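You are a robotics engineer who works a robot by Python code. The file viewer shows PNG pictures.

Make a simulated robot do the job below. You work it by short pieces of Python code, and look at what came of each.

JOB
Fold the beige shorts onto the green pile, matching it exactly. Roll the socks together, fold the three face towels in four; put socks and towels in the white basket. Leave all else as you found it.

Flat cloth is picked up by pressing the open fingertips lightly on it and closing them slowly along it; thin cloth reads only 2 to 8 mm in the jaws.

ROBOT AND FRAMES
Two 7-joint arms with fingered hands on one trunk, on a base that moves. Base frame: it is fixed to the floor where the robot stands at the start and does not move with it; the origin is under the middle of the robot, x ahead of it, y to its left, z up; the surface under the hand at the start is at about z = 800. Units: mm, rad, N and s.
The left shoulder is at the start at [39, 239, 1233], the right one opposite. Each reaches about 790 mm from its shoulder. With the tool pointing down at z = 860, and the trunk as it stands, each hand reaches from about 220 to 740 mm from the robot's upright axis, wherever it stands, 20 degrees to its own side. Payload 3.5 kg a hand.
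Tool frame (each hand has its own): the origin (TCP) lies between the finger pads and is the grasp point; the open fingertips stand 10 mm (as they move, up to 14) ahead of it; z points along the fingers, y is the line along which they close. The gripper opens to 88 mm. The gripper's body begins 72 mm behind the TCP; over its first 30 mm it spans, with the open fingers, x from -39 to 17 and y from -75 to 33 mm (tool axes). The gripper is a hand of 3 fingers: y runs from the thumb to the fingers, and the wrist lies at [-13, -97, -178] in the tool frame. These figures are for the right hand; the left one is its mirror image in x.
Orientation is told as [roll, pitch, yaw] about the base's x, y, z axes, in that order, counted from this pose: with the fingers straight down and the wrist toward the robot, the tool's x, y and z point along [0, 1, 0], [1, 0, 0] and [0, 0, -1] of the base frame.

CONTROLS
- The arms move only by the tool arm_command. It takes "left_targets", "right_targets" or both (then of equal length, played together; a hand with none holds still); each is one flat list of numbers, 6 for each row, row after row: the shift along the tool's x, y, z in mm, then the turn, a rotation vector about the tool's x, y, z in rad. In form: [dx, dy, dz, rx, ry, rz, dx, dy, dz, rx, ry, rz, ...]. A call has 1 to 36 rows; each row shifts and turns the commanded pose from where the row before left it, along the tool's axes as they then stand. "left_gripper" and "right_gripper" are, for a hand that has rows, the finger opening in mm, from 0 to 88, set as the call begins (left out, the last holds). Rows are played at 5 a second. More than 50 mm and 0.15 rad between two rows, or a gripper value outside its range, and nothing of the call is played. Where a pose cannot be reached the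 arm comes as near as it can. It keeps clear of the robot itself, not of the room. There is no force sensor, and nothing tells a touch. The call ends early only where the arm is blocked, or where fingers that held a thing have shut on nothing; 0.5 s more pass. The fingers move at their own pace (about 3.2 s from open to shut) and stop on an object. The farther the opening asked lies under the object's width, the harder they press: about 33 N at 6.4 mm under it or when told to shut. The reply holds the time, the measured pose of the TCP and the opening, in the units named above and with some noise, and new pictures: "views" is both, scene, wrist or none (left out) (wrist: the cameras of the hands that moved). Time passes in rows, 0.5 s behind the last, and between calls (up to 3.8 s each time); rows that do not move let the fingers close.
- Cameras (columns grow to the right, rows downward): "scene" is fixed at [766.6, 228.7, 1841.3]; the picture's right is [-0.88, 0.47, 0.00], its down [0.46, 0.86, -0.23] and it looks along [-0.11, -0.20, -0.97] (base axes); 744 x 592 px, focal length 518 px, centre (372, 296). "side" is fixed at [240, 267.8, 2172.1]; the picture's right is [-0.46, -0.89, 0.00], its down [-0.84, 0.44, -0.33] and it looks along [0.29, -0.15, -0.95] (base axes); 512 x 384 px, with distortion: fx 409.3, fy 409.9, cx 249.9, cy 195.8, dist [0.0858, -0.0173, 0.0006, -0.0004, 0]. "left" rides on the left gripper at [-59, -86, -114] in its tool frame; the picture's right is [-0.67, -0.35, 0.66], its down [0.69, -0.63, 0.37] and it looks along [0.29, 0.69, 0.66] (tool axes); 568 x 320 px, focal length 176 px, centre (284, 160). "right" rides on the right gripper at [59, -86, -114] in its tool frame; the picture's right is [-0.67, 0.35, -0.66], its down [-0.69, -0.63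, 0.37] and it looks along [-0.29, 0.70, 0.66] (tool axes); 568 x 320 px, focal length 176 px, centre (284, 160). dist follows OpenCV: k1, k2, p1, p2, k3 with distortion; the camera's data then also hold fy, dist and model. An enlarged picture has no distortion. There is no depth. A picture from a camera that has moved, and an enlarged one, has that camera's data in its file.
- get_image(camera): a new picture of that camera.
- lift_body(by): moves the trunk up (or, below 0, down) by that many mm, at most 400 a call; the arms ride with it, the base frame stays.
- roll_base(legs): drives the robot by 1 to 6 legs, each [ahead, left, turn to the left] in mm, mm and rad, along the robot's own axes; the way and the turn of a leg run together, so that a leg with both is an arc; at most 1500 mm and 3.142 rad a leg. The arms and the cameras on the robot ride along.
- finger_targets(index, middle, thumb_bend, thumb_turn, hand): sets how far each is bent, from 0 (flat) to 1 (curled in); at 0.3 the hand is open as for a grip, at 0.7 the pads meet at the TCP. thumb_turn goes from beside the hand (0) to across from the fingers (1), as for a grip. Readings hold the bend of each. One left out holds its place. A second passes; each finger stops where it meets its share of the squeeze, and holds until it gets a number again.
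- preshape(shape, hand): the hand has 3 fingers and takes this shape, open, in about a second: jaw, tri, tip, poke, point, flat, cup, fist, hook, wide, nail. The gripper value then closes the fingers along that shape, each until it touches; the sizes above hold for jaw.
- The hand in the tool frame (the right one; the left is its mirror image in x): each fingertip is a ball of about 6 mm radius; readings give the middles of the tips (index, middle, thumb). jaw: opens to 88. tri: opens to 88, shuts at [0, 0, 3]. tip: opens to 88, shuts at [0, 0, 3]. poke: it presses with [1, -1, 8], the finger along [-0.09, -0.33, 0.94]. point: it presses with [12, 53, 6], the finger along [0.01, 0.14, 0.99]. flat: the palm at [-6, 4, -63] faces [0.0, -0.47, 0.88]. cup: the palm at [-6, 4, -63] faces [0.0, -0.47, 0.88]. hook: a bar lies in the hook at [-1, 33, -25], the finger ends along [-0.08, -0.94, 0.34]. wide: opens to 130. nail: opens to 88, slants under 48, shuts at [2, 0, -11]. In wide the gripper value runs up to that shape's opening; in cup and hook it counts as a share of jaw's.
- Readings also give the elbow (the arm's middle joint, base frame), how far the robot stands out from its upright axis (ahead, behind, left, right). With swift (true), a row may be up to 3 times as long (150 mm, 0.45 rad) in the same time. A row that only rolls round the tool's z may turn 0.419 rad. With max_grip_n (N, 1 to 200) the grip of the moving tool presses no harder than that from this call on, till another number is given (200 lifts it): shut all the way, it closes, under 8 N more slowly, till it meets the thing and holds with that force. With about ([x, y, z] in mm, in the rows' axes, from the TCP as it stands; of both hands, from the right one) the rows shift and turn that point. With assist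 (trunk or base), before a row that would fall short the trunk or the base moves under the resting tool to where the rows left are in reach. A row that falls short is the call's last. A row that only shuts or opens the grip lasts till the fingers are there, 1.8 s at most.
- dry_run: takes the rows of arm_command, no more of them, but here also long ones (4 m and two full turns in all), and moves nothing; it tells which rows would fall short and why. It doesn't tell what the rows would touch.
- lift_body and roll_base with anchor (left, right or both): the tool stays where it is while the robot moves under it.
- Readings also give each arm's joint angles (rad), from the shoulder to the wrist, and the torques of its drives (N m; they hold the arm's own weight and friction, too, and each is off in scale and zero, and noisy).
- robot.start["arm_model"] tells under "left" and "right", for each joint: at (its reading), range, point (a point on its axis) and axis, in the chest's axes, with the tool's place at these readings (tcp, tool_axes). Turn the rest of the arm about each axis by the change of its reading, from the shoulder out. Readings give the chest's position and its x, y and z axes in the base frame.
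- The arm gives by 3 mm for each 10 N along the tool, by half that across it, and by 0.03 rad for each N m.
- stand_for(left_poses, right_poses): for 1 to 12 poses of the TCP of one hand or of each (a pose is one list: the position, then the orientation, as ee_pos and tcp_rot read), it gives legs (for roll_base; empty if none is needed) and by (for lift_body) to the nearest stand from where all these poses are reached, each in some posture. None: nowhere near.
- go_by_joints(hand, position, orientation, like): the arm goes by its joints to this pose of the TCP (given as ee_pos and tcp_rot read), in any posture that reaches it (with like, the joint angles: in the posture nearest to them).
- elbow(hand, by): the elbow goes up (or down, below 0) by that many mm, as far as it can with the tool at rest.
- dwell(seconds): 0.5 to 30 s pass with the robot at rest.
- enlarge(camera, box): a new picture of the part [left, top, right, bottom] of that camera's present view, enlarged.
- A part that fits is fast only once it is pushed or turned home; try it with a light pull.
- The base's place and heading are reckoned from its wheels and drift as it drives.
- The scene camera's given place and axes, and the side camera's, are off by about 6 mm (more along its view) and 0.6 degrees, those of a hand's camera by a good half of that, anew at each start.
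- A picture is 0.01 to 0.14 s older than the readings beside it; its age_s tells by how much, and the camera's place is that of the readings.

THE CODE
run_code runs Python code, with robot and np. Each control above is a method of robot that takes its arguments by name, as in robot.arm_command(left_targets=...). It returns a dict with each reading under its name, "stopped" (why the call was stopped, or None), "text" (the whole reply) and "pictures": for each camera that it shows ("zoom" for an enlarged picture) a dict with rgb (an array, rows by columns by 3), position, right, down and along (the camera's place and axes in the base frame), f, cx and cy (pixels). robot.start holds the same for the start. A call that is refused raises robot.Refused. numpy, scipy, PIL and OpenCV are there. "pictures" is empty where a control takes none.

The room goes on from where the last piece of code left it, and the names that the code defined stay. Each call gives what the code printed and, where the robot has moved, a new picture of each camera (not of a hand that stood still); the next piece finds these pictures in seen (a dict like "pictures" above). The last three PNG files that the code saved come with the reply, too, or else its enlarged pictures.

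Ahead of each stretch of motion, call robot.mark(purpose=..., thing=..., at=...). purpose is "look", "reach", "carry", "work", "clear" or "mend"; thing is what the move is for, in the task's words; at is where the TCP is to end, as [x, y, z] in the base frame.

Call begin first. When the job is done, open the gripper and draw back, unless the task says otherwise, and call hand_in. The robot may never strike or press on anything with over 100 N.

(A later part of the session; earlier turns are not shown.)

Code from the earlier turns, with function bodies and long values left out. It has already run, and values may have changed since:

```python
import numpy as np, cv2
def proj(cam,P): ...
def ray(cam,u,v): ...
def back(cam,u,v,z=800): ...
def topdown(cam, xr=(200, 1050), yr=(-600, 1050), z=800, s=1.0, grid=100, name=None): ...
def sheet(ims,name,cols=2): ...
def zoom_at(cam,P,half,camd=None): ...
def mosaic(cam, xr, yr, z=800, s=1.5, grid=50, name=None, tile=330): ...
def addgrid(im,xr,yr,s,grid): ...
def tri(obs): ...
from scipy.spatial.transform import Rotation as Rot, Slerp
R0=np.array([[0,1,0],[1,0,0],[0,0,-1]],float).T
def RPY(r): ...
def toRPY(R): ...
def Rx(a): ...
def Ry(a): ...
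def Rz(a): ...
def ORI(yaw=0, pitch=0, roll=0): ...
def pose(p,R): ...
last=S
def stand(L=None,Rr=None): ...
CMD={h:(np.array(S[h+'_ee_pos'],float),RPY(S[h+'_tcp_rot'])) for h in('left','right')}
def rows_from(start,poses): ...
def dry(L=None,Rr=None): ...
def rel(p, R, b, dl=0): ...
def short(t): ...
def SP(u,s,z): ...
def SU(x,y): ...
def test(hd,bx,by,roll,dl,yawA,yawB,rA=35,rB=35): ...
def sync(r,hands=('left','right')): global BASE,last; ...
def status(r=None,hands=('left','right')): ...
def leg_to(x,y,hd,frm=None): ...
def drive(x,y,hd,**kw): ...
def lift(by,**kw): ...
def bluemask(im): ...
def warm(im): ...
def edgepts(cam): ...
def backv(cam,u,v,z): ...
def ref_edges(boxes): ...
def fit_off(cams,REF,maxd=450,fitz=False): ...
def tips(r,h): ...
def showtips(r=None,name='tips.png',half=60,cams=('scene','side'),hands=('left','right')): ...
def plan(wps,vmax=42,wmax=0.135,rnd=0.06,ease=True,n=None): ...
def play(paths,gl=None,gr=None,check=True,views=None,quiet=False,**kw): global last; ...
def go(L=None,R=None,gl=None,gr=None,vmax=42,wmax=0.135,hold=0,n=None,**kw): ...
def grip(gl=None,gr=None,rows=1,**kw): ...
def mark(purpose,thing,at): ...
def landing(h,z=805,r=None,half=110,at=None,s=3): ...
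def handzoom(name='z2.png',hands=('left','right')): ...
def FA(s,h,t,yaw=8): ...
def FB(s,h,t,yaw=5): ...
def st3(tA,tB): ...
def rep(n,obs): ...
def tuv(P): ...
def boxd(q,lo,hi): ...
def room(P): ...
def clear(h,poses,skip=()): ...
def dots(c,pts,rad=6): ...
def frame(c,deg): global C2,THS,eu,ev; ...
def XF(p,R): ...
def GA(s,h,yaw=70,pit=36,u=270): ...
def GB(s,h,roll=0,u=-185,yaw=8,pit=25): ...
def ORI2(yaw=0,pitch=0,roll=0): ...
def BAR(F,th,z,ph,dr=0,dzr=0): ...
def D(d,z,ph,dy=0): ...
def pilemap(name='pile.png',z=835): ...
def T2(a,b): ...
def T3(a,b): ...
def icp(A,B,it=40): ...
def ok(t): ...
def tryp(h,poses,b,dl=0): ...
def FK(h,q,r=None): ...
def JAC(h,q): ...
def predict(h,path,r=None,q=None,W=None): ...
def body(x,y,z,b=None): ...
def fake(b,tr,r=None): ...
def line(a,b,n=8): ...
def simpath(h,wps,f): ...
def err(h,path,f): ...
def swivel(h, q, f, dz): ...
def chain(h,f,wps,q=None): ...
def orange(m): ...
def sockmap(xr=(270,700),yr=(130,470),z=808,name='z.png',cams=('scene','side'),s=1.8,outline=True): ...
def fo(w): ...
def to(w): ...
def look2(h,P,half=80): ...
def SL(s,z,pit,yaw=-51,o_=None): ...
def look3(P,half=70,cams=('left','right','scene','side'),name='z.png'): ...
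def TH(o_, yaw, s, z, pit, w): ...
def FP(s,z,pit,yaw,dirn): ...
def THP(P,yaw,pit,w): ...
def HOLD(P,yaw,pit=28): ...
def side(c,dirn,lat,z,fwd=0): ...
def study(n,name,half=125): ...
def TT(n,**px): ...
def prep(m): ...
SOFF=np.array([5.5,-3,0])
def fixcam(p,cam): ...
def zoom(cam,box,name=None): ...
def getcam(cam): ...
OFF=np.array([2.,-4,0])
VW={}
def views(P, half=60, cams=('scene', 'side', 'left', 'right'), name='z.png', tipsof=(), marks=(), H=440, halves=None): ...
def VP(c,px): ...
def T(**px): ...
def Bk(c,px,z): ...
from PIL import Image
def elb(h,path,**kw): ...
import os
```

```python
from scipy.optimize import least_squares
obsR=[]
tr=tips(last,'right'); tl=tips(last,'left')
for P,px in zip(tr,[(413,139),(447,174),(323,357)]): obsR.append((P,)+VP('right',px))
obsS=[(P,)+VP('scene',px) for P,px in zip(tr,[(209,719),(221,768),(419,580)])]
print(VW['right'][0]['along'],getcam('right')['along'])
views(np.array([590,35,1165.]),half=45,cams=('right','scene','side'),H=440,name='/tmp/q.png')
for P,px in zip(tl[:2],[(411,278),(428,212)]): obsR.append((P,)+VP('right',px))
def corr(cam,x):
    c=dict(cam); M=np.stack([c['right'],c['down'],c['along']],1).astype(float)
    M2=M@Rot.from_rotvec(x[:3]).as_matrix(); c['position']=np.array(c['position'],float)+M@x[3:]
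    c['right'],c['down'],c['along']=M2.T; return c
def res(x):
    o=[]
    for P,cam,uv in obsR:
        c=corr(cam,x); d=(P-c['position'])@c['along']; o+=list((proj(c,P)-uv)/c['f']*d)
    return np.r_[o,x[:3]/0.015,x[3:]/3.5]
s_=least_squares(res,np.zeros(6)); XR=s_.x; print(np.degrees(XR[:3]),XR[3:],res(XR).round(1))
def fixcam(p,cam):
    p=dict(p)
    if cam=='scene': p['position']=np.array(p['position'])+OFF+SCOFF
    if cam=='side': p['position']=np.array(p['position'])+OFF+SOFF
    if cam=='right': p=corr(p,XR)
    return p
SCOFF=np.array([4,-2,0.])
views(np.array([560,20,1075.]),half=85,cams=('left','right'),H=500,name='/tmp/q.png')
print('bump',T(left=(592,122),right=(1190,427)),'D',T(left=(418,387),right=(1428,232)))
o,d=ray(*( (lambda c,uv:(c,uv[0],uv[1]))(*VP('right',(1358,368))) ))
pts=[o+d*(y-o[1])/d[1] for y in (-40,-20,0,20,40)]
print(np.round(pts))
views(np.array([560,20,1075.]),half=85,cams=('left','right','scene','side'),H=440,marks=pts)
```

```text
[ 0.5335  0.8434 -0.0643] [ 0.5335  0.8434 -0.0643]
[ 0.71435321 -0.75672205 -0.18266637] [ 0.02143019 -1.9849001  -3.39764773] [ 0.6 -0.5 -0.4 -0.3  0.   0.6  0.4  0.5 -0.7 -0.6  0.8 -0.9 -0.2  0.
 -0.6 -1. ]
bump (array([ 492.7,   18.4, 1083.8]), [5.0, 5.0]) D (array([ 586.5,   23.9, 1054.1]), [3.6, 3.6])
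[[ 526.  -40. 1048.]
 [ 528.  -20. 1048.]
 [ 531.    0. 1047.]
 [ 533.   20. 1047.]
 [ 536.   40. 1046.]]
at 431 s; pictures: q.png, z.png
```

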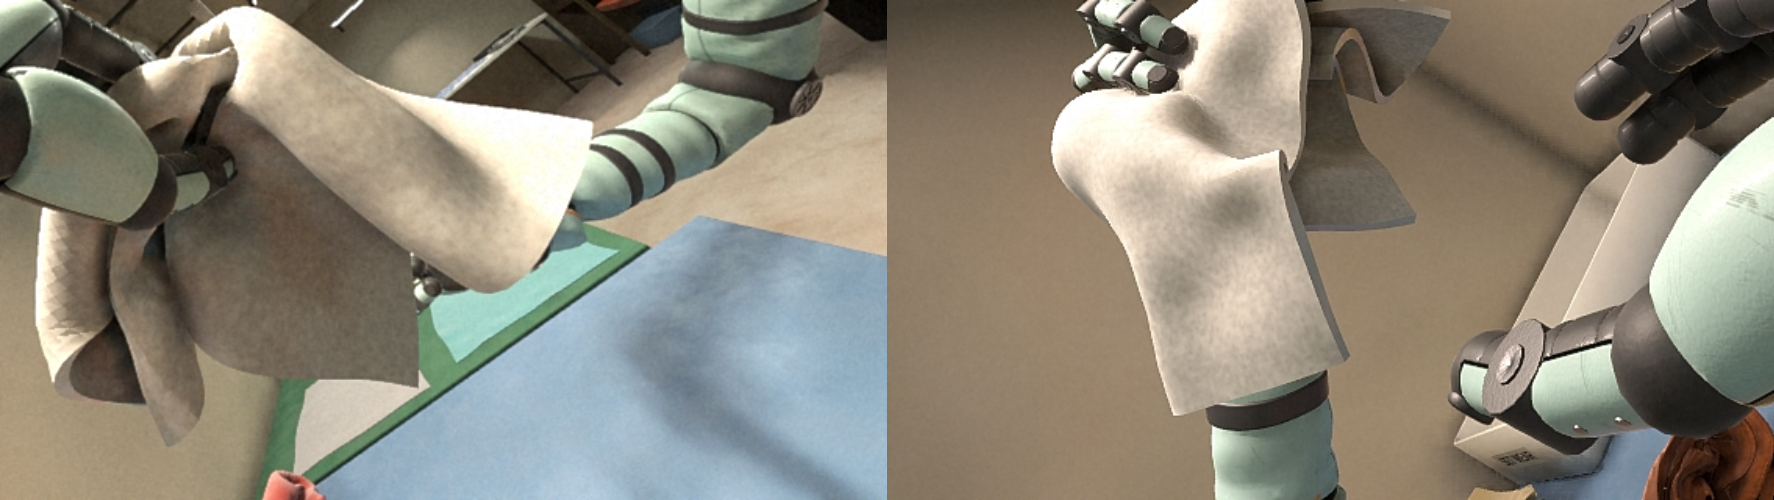

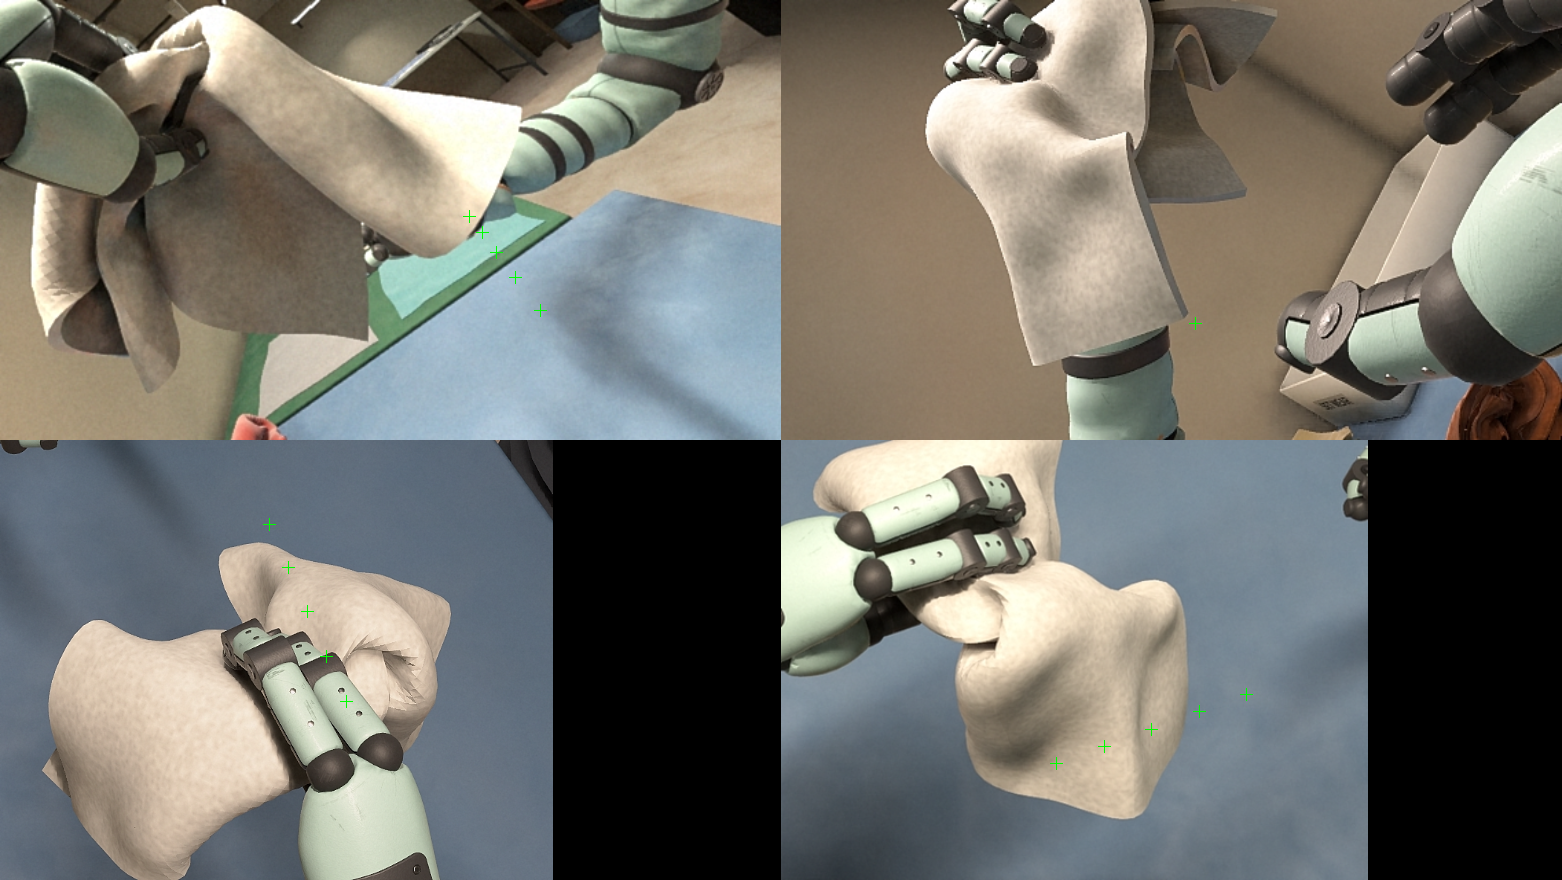

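```python
print(last['right_joint angles'],last['left_joint angles'])
for psi,ro in ((55,135),(35,135),(35,120),(15,135),(0,135),(-30,135),(-70,135),(-70,120)):
    R_=ORI(psi,0,ro); P=np.array([530,-10,1070.])
    p=plan({'right':[(P-R_[:,2]*50,R_),(P,R_)]})
    t=dry(Rr=p['right'][:36])
    print(psi,ro,len(p['right']),elb('right',p['right']),t[:260].replace('\n',' | '))
```

```text
[0.274, 0.714, -0.182, 1.963, 2.536, -0.677, 0.494] [0.979, 0.597, -0.173, 1.604, 2.609, -1.351, -0.497]
55 135 10 ('elbow end', [318.0, -281.0, 874.0], 'q', [0.58, 0.2, -0.29, 1.56, 2.79, -1.31, 0.98], 'min clear', [('table', (16, 8, 'elbow')), ('table2', (115, 1, 'fore1'))]) every row is in reach | right fingertips at the last pose, as now bent (base frame): [[547.0, 14.0, 1078.0], [538.0, 20.0, 1069.0], [508.0, -35.0, 1074.0]]
35 135 8 ('elbow end', [283.0, -311.0, 862.0], 'q', [0.45, 0.28, -0.39, 1.78, 2.7, -0.83, 0.6], 'min clear', [('table', (17, 6, 'elbow')), ('table2', (119, 0, 'fore1'))]) every row is in reach | right fingertips at the last pose, as now bent (base frame): [[555.0, 6.0, 1078.0], [548.0, 15.0, 1069.0], [501.0, -27.0, 1074.0]]
35 120 7 ('elbow end', [317.0, -357.0, 894.0], 'q', [0.56, 0.47, -0.44, 1.81, 2.64, -0.8, 0.6], 'min clear', [('table', (34, 4, 'elbow')), ('table2', (117, 1, 'fore1'))]) every row is in reach | right fingertips at the last pose, as now bent (base frame): [[554.0, 8.0, 1078.0], [549.0, 14.0, 1067.0], [501.0, -26.0, 1074.0]]
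15 135 7 ('elbow end', [236.0, -293.0, 843.0], 'q', [0.31, 0.2, -0.39, 1.95, 2.49, -0.47, 0.33], 'min clear', [('table', (18, 4, 'fore1')), ('table2', (121, 0, 'fore1'))]) every row is in reach | right fingertips at the last pose, as now bent (base frame): [[559.0, -4.0, 1078.0], [556.0, 7.0, 1069.0], [497.0, -16.0, 1074.0]]
0 135 7 ('elbow end', [195.0, -252.0, 833.0], 'q', [0.19, 0.05, -0.39, 2.03, 2.31, -0.31, 0.15], 'min clear', [('table', (25, 4, 'fore')), ('table2', (122, 0, 'fore1'))]) every row is in reach | right fingertips at the last pose, as now bent (base frame): [[559.0, -12.0, 1078.0], [559.0, -1.0, 1069.0], [496.0, -8.0, 1074.0]]
-30 135 10 ('elbow end', [119.0, -131.0, 860.0], 'q', [-0.08, -0.38, -0.44, 2.03, 2.65, -0.28, -0.85], 'min clear', [('table', (39, 4, 'fore')), ('table2', (122, 0, 'fore1'))]) right hand would fall short: row 7, 9, 10 (row 7: the arm would meet the robot's body; short by 11.0 mm and 0.087 rad; another posture of the arm reaches the last pose; with assist the robot looks for a place from which the rows are in reach) | right fingertips 
-70 135 14 ('elbow end', [40.0, -121.0, 887.0], 'q', [-0.42, -0.4, -0.5, 1.81, 2.86, -0.93, -1.51], 'min clear', [('table', (-28, 13, 'w')), ('table2', (123, 0, 'fore1'))]) right hand would fall short: row 7, 8, 9, 10, 11, 12 (row 7: the arm would meet the robot's body; short by 5.0 mm and 0.052 rad; another posture of the arm reaches the last pose; with assist the robot looks for a place from which the rows are in reach) | right f
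-70 120 14 ('elbow end', [168.0, -148.0, 850.0], 'q', [0.13, -0.28, -0.78, 1.93, 0.85, 1.14, -0.35], 'min clear', [('table', (67, 6, 'fore')), ('table2', (122, 0, 'fore1'))]) every row is in reach | right fingertips at the last pose, as now bent (base frame): [[539.0, -39.0, 1078.0], [546.0, -37.0, 1067.0], [520.0, 21.0, 1074.0]]
at 431 s; pictures: scene, side
```

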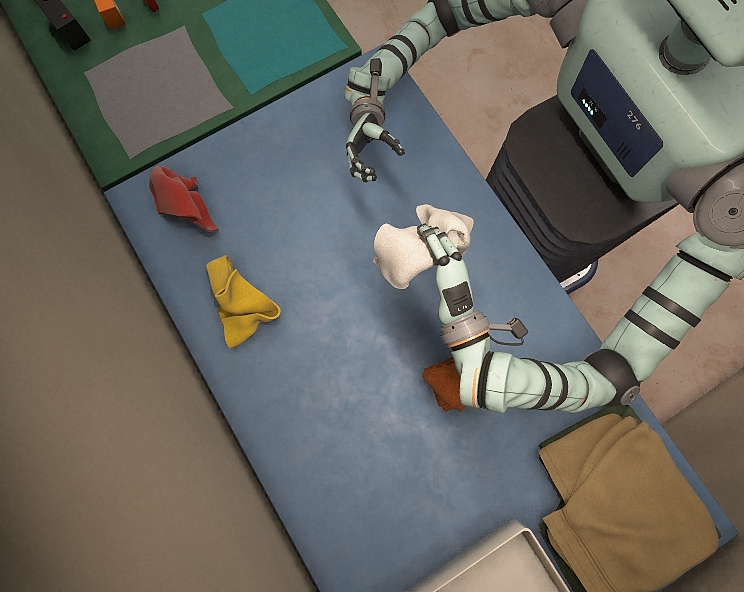

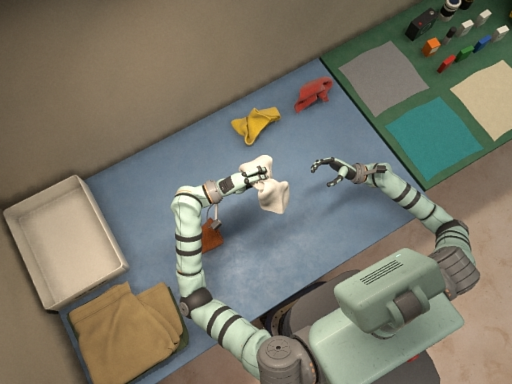

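```python
def U(v): v=np.array(v,float); return v/np.linalg.norm(v)
def cpose(A,es,et,h,beta=0,ds=20,dt=20):
    # es: side edge (fingers along it), et: top edge
    es=U(es); et=U(np.array(et,float)-es*(np.array(et,float)@es))
    b=np.radians(beta); z=es*np.cos(b)+et*np.sin(b); x=(et*np.cos(b)-es*np.sin(b))*(1 if h=='right' else -1)
    R_=np.stack([x,np.cross(z,x),z],1)
    return np.array(A,float)+es*ds+et*dt-3*z,R_
def ang(R_):
    M=R_@R0.T; y,ro,pi=Rot.from_matrix(M).as_euler('ZXY',degrees=True); return round(y,1),round(-pi,1),round(ro,1)
views(np.array([560,20,1075.]),half=85,cams=('left','right','scene','side'),H=440,name='/tmp/q.jpg')
OB1={k:VP('right',px) for k,px in dict(A=(1186,316),b1=(1032,365),b2=(1131,140)).items()}
print('bump',T(left=(520,107),right=(1032,365)),'bump2',T(right=(1131,140),scene=(232,550),side=(1160,585)))
sh=np.array([0,0,70.])
A_=np.array([529,-10,1053.])+sh
P,R_=cpose(A_,(-37,35,35),(33,-10,52),'right',8); print(P,ang(R_))
st=P-R_[:,2]*62
p=plan({'left':[(CMD['left'][0]+sh,CMD['left'][1])],'right':[(st,R_)]})
print(st,elb('right',p['right']),elb('left',p['left']),dry(L=p['left'],Rr=p['right']))
```

```text
bump (array([ 494.6,   29.6, 1089.2]), [2.3, 2.3]) bump2 (array([ 564.6,  -18.9, 1102.1]), [2.8, 4.1, 1.7])
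[ 529.94172564   -4.21813238 1148.28142044] (np.float64(-113.0), np.float64(-163.1), np.float64(45.4))
[ 561.79379086  -37.28868674 1106.61867477] ('elbow end', [353.0, -344.0, 913.0], 'q', [0.69, 0.45, -0.33, 1.63, 2.78, -1.14, 1.17], 'min clear', [('table', (55, 7, 'elbow')), ('table2', (109, 3, 'elbow'))]) ('elbow end', [424.0, 348.0, 1039.0], 'q', [1.13, 0.64, -0.17, 1.55, 2.63, -1.35, -0.4], 'min clear', [('pile', (105, 0, 'elbow')), ('table', (139, 0, 'elbow'))]) every row is in reach
left fingertips at the last pose, as now bent (base frame): [[584.0, 38.0, 1234.0], [597.0, 35.0, 1241.0], [585.0, 51.0, 1220.0]]
right fingertips at the last pose, as now bent (base frame): [[579.0, -12.0, 1108.0], [570.0, -8.0, 1099.0], [541.0, -61.0, 1117.0]]
at 431 s; pictures: scene, side, 1759_zoom.png, 1761_zoom.png, 1763_zoom.png
```

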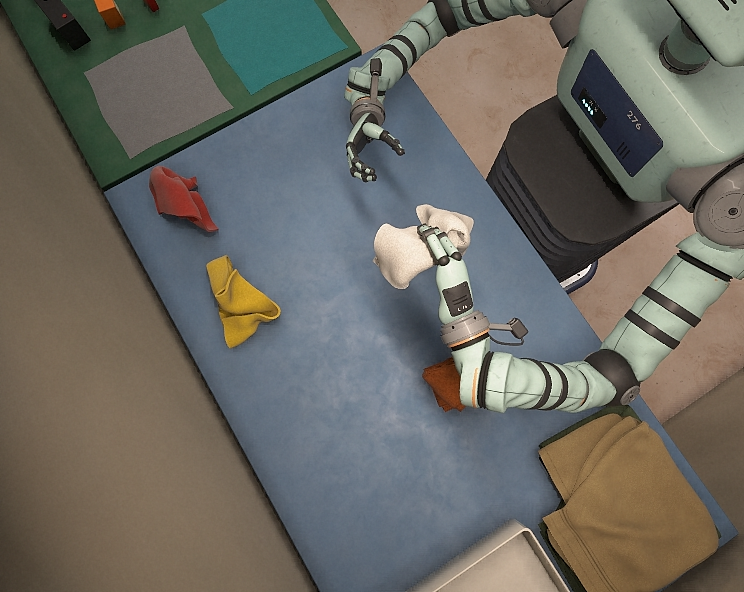

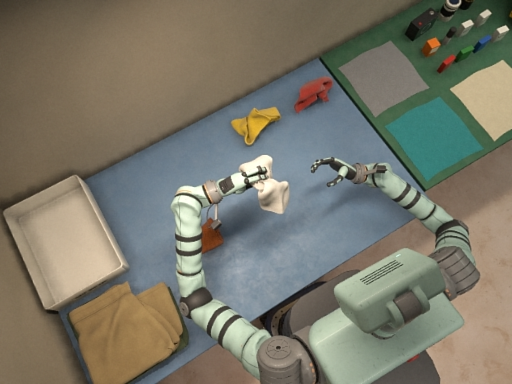

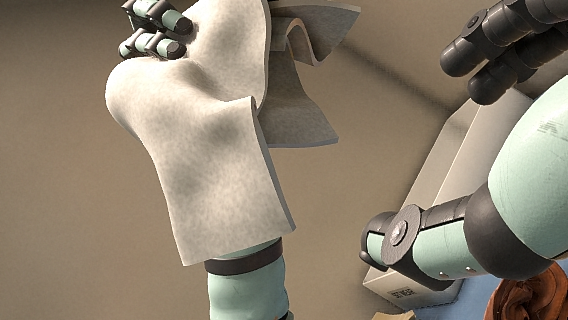

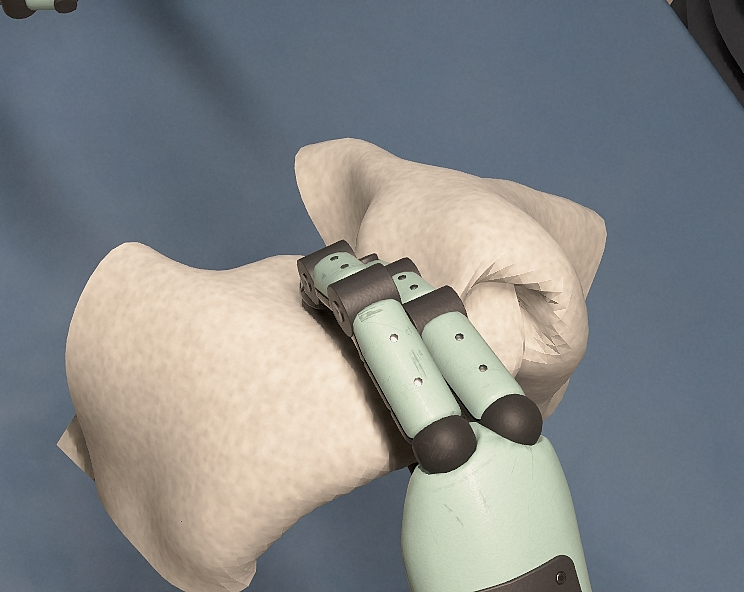

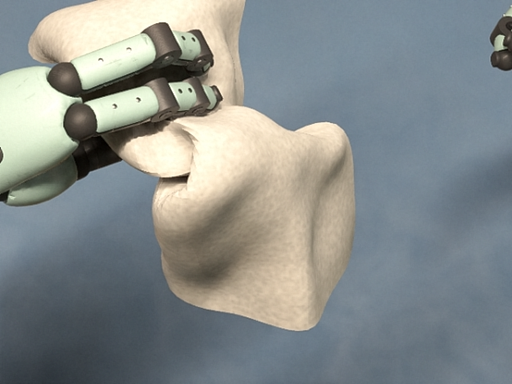

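```python
mark('reach','corner of the white face towel',P)
for h in p: p[h]+=[p[h][-1]]
r=play(p)
views(A_+[0,0,15],half=65,tipsof=('right',),marks=[A_])
```

```text
t 433.6 stopped None base [97.0, -12.2, 0.017] chest [116.3, -12.9, 1139.1]
left [589.4, 49.1, 1221.6] err [-0.6 -0.9  1.6] rpy [ -0.2 -60.3 -94.3] w 16.7 elbow [422.0, 351.0, 1040.0] tips [[-4.3, 15.6, 4.1], [8.8, 23.3, 2.5], [-3.6, -2.1, 0.4]]
right [559.9, -37.1, 1109.3] err [-1.9  0.2  2.7] rpy [133.1  11.7  54.9] w 50.3 elbow [344.0, -324.0, 901.0] tips [[5.0, 31.3, 2.9], [-8.6, 31.2, 4.1], [-0.1, -31.1, 2.8]]
at 434 s; pictures: scene, right, left, side, z.png
```

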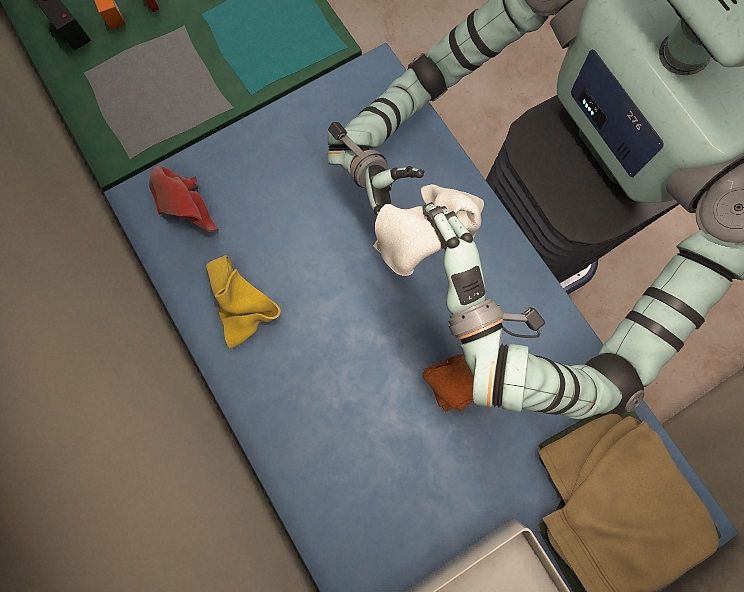

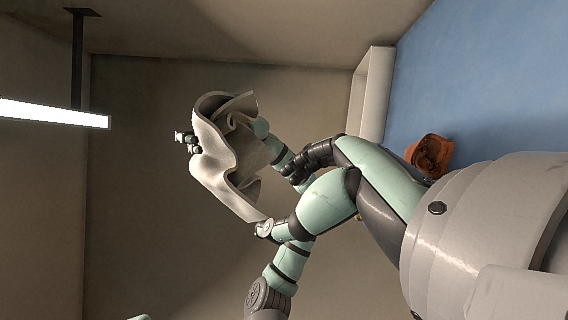

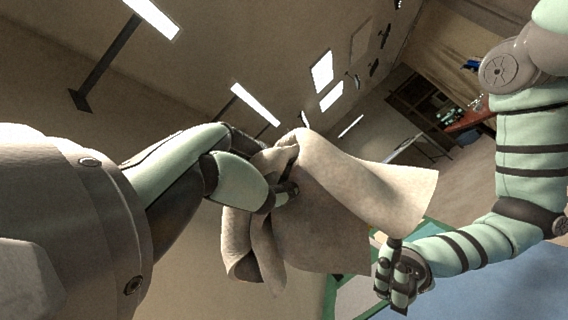

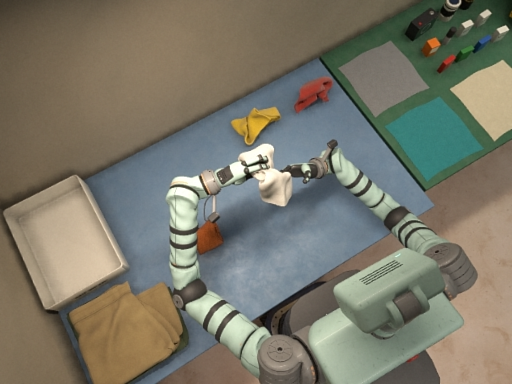

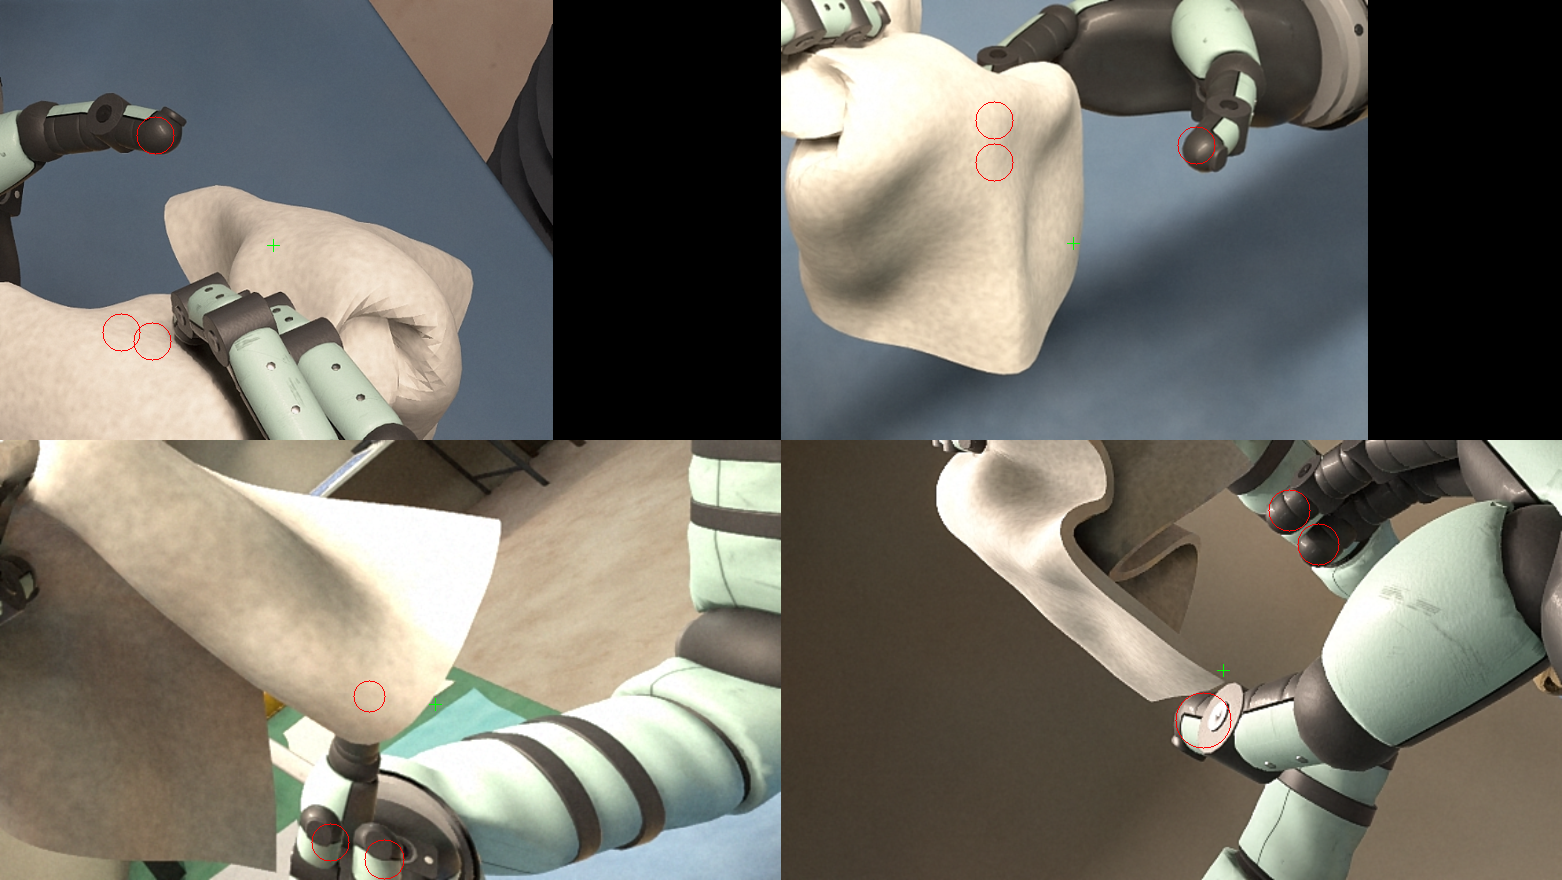

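```python
def shifted(ob,d):
    c=dict(ob[0]); c['position']=np.array(c['position'])+d; return (c,ob[1])
d_=np.array([0.8,-0.4,69.5])
A2=tri([shifted(OB1['A'],d_),VP('right',(1235,692))]); b1=tri([shifted(OB1['b1'],d_),VP('right',(1152,701)),VP('left',(500,520))]); b2=tri([shifted(OB1['b2'],d_),VP('right',(1068,530))])
print(A2,b1,b2)
e1=b1[0]-A2[0]; e2=b2[0]-A2[0]; print(e1,e2,np.degrees(np.arccos(U(e1)@U(e2))))
P2,R2=cpose(A2[0],e1,e2,'right',8); print(P2,P,np.degrees(Rot.from_matrix(R_.T@R2).as_rotvec()))
```

```text
(array([ 529. ,  -20.9, 1119.1]), [1.9, 1.9]) (array([ 494.2,   31.6, 1158. ]), [2.5, 2.4, 3.8]) (array([ 567.5,  -19.8, 1169.5]), [0.6, 0.6])
[-34.8  52.5  38.9] [38.5  1.1 50.4] 81.69225474867477
[ 534.35075466  -10.50809906 1142.26991323] [ 529.94172564   -4.21813238 1148.28142044] [-12.43176101   1.68330913   8.23016304]
at 434 s; pictures: none, as the robot has not moved
```

```python
Rm=R_@Rot.from_rotvec(np.radians([-7,1,5])).as_matrix()
Pt=P2+[2,0.5,-1.5]
r=go(R=[(Pt,Rm)],gr=34,vmax=22,quiet=True)
r=grip(gr=0,rows=1,max_grip_n=15)
views(A_+[0,0,15],half=65,tipsof=('right',),marks=[A2[0]])
```

```text
t 437.3 stopped None base [97.0, -12.2, 0.017] chest [116.5, -12.9, 1138.4]
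right [534.2, -9.5, 1143.0] err [-2.2  0.5  2.2] rpy [133.7  20.   53.1] w 0.0 elbow [348.0, -341.0, 909.0] tips [[4.5, 2.4, 2.9], [-10.4, 2.3, 4.2], [0.7, -9.0, 2.6]]
at 438 s; pictures: scene, right, side, z.png
```

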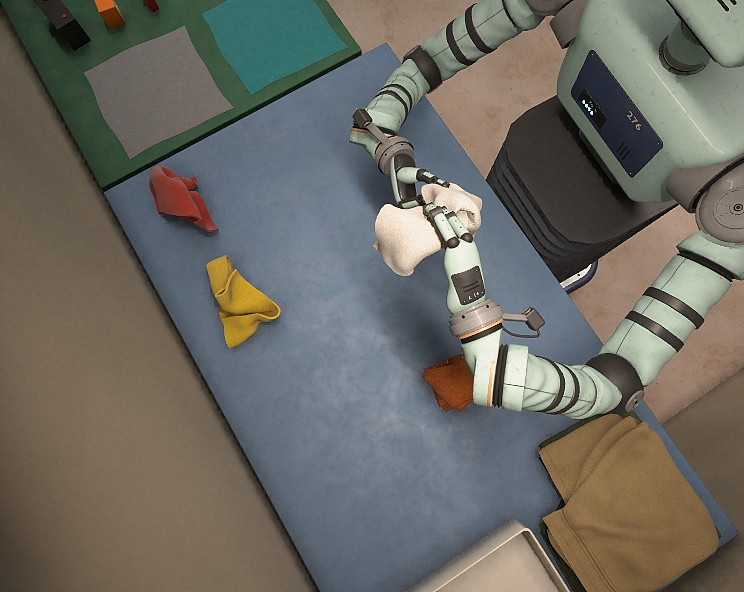

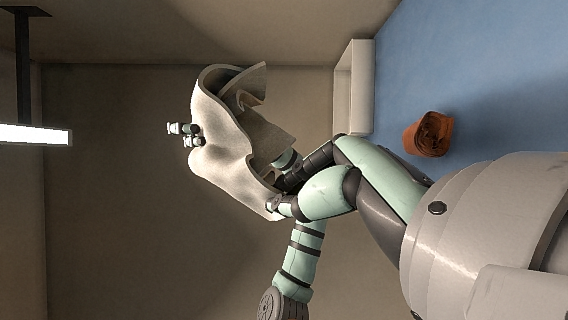

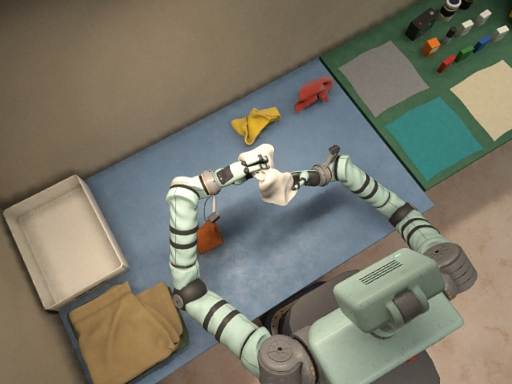

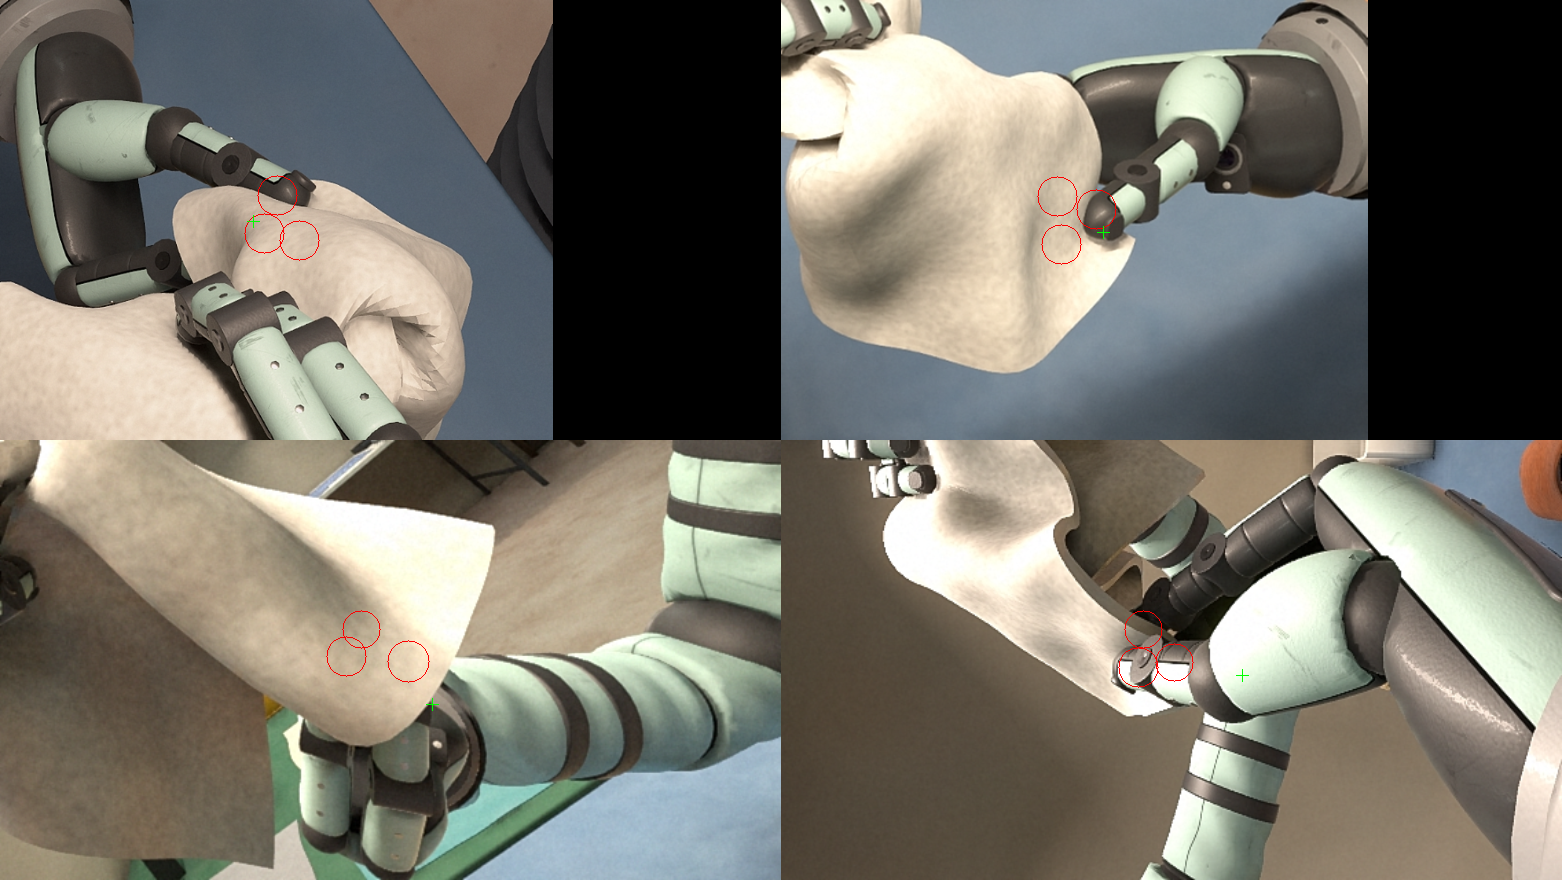

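```python
mark('work','white face towel',(540,-70,1190))
r=go(R=[((532,-40,1165),ORI(35,12,90))],vmax=25)
views(CMD['right'][0],half=60,tipsof=('right',))
```

```text
t 440.0 stopped None base [97.0, -12.2, 0.017] chest [116.4, -13.2, 1138.6]
right [529.7, -40.0, 1167.1] err [-2.3  0.   2.1] rpy [90.   0.  22.8] w 0.0 elbow [367.0, -407.0, 967.0] tips [[6.8, 2.5, 3.9], [-10.2, 1.3, 4.2], [1.4, -7.9, 3.0]]
at 440 s; pictures: scene, right, side, z.png
```

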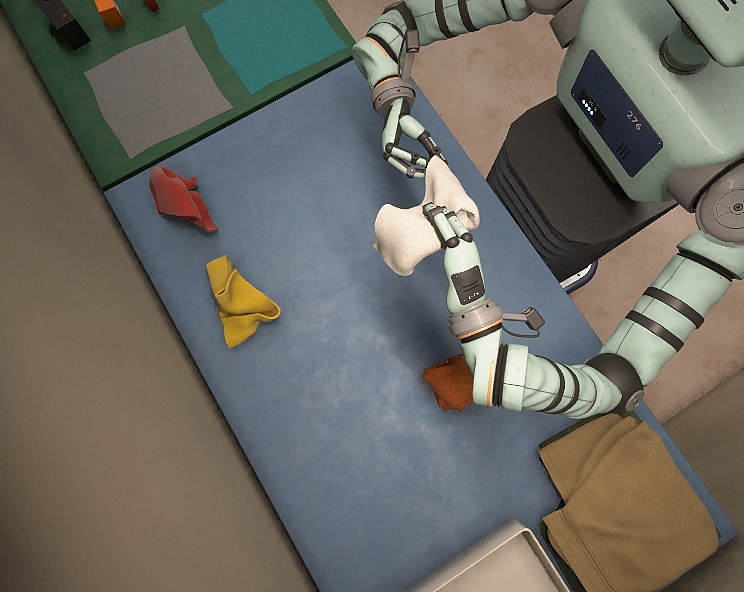

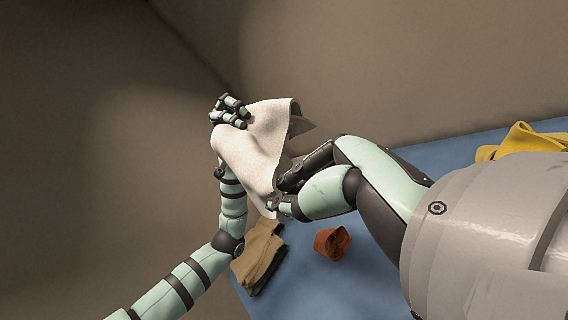

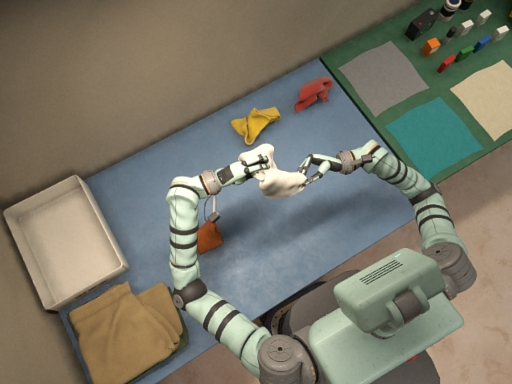

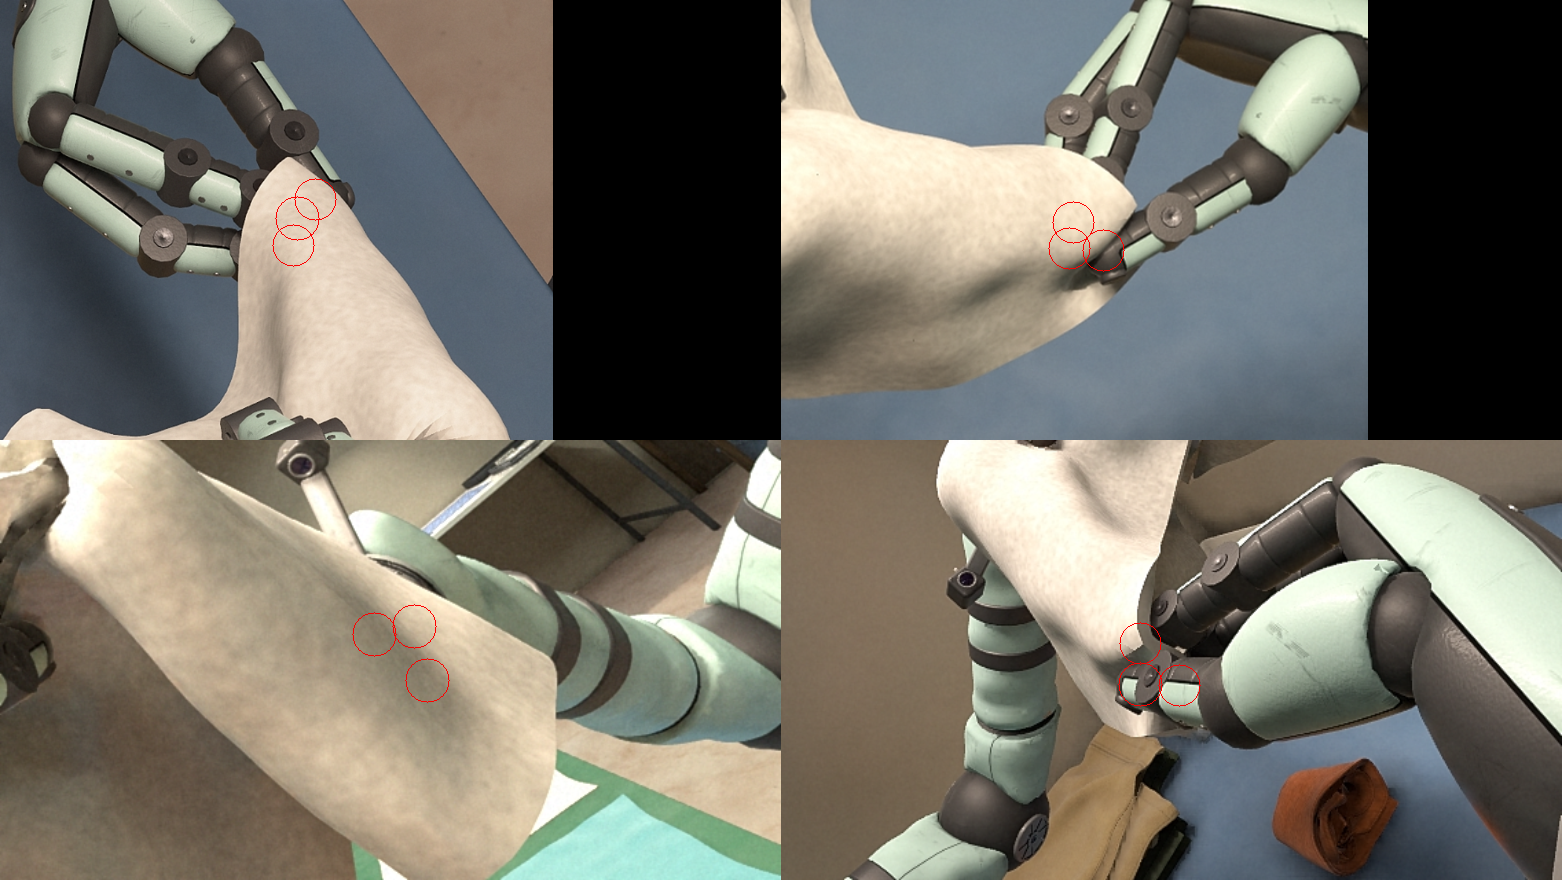

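```python
Lw=[((590,75,1225),ORI(-90,45,0)),((580,150,1200),ORI(-55,35,-25)),((560,190,1060),ORI(-10,10,-75))]
Rw=[((532,-45,1175),ORI(30,15,78)),((535,-65,1210),ORI(20,25,40)),((540,-70,1230),ORI(10,28,10))]
p=plan({'left':Lw,'right':Rw},vmax=[8,35,42])
print(len(p['left']),elb('left',p['left']),elb('right',p['right']),dry(L=p['left'],Rr=p['right']),sep='\n')
```

```text
18
('elbow end', [220.0, 518.0, 1078.0], 'q', [0.35, 1.38, -0.23, 2.11, 2.3, -0.39, 0.65], 'min clear', [('pile', (146, 0, 'elbow')), ('wallL', (158, 17, 'elbow'))])
('elbow end', [420.0, -402.0, 1252.0], 'q', [1.83, 1.06, -0.79, 2.3, 1.73, -2.03, 2.21], 'min clear', [('table', (109, 0, 'elbow')), ('table2', (121, 0, 'elbow'))])
every row is in reach
left fingertips at the last pose, as now bent (base frame): [[574.0, 184.0, 1065.0], [581.0, 189.0, 1053.0], [556.0, 188.0, 1065.0]]
right fingertips at the last pose, as now bent (base frame): [[540.0, -63.0, 1231.0], [542.0, -79.0, 1227.0], [532.0, -68.0, 1226.0]]
at 440 s; pictures: scene, side
```

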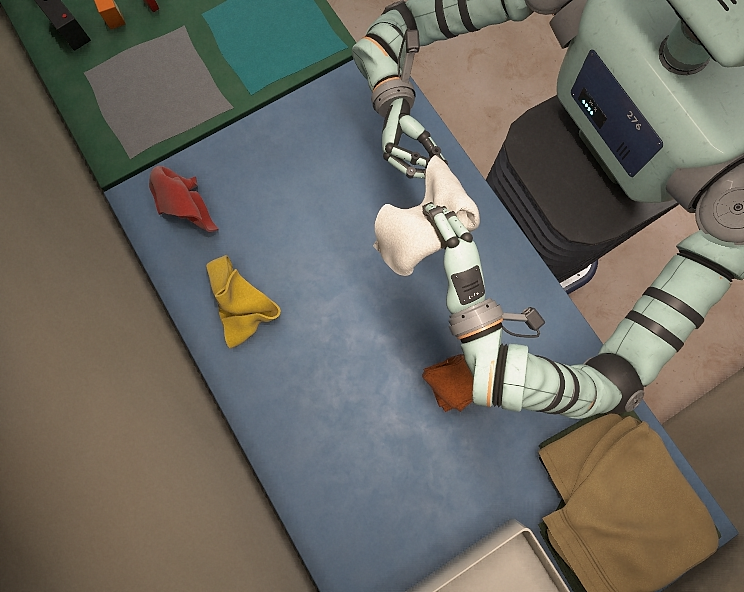

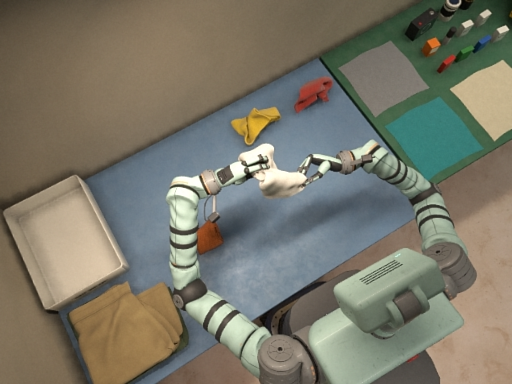

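```python
Lw=[((589,55,1220),ORI(-90,38,0)),((580,150,1200),ORI(-55,30,-25)),((560,170,1060),ORI(-10,10,-75))]
Rw=[((532,-42,1175),ORI(30,15,78)),((535,-65,1210),ORI(20,25,40)),((540,-70,1230),ORI(10,28,10))]
p=plan({'left':Lw,'right':Rw},vmax=[8,35,42])
for h in p: p[h]+=[p[h][-1]]*3
mark('reach','second corner of the white face towel',(550,20,1010))
r=play(p,gl=50)
views(np.array([545,-50,1070.]),half=190)
```

```text
t 445.1 stopped None base [97.0, -12.2, 0.017] chest [115.1, -12.2, 1139.3]
left [557.7, 170.0, 1061.8] err [-2.3  0.   1.8] rpy [-75.2  -2.4  -0.1] w 50.3 elbow [228.0, 518.0, 1090.0] tips [[-5.9, 30.6, 3.0], [9.2, 31.1, 2.7], [-0.1, -31.8, 2.9]]
right [537.9, -70.5, 1232.0] err [-2.1 -0.5  2. ] rpy [ 11.1 -27.6   4.5] w 0.0 elbow [414.0, -404.0, 1260.0] tips [[6.8, 2.5, 3.9], [-10.2, 1.3, 4.2], [2.4, -6.8, 2.7]]
at 446 s; pictures: scene, right, left, side, z.png
```

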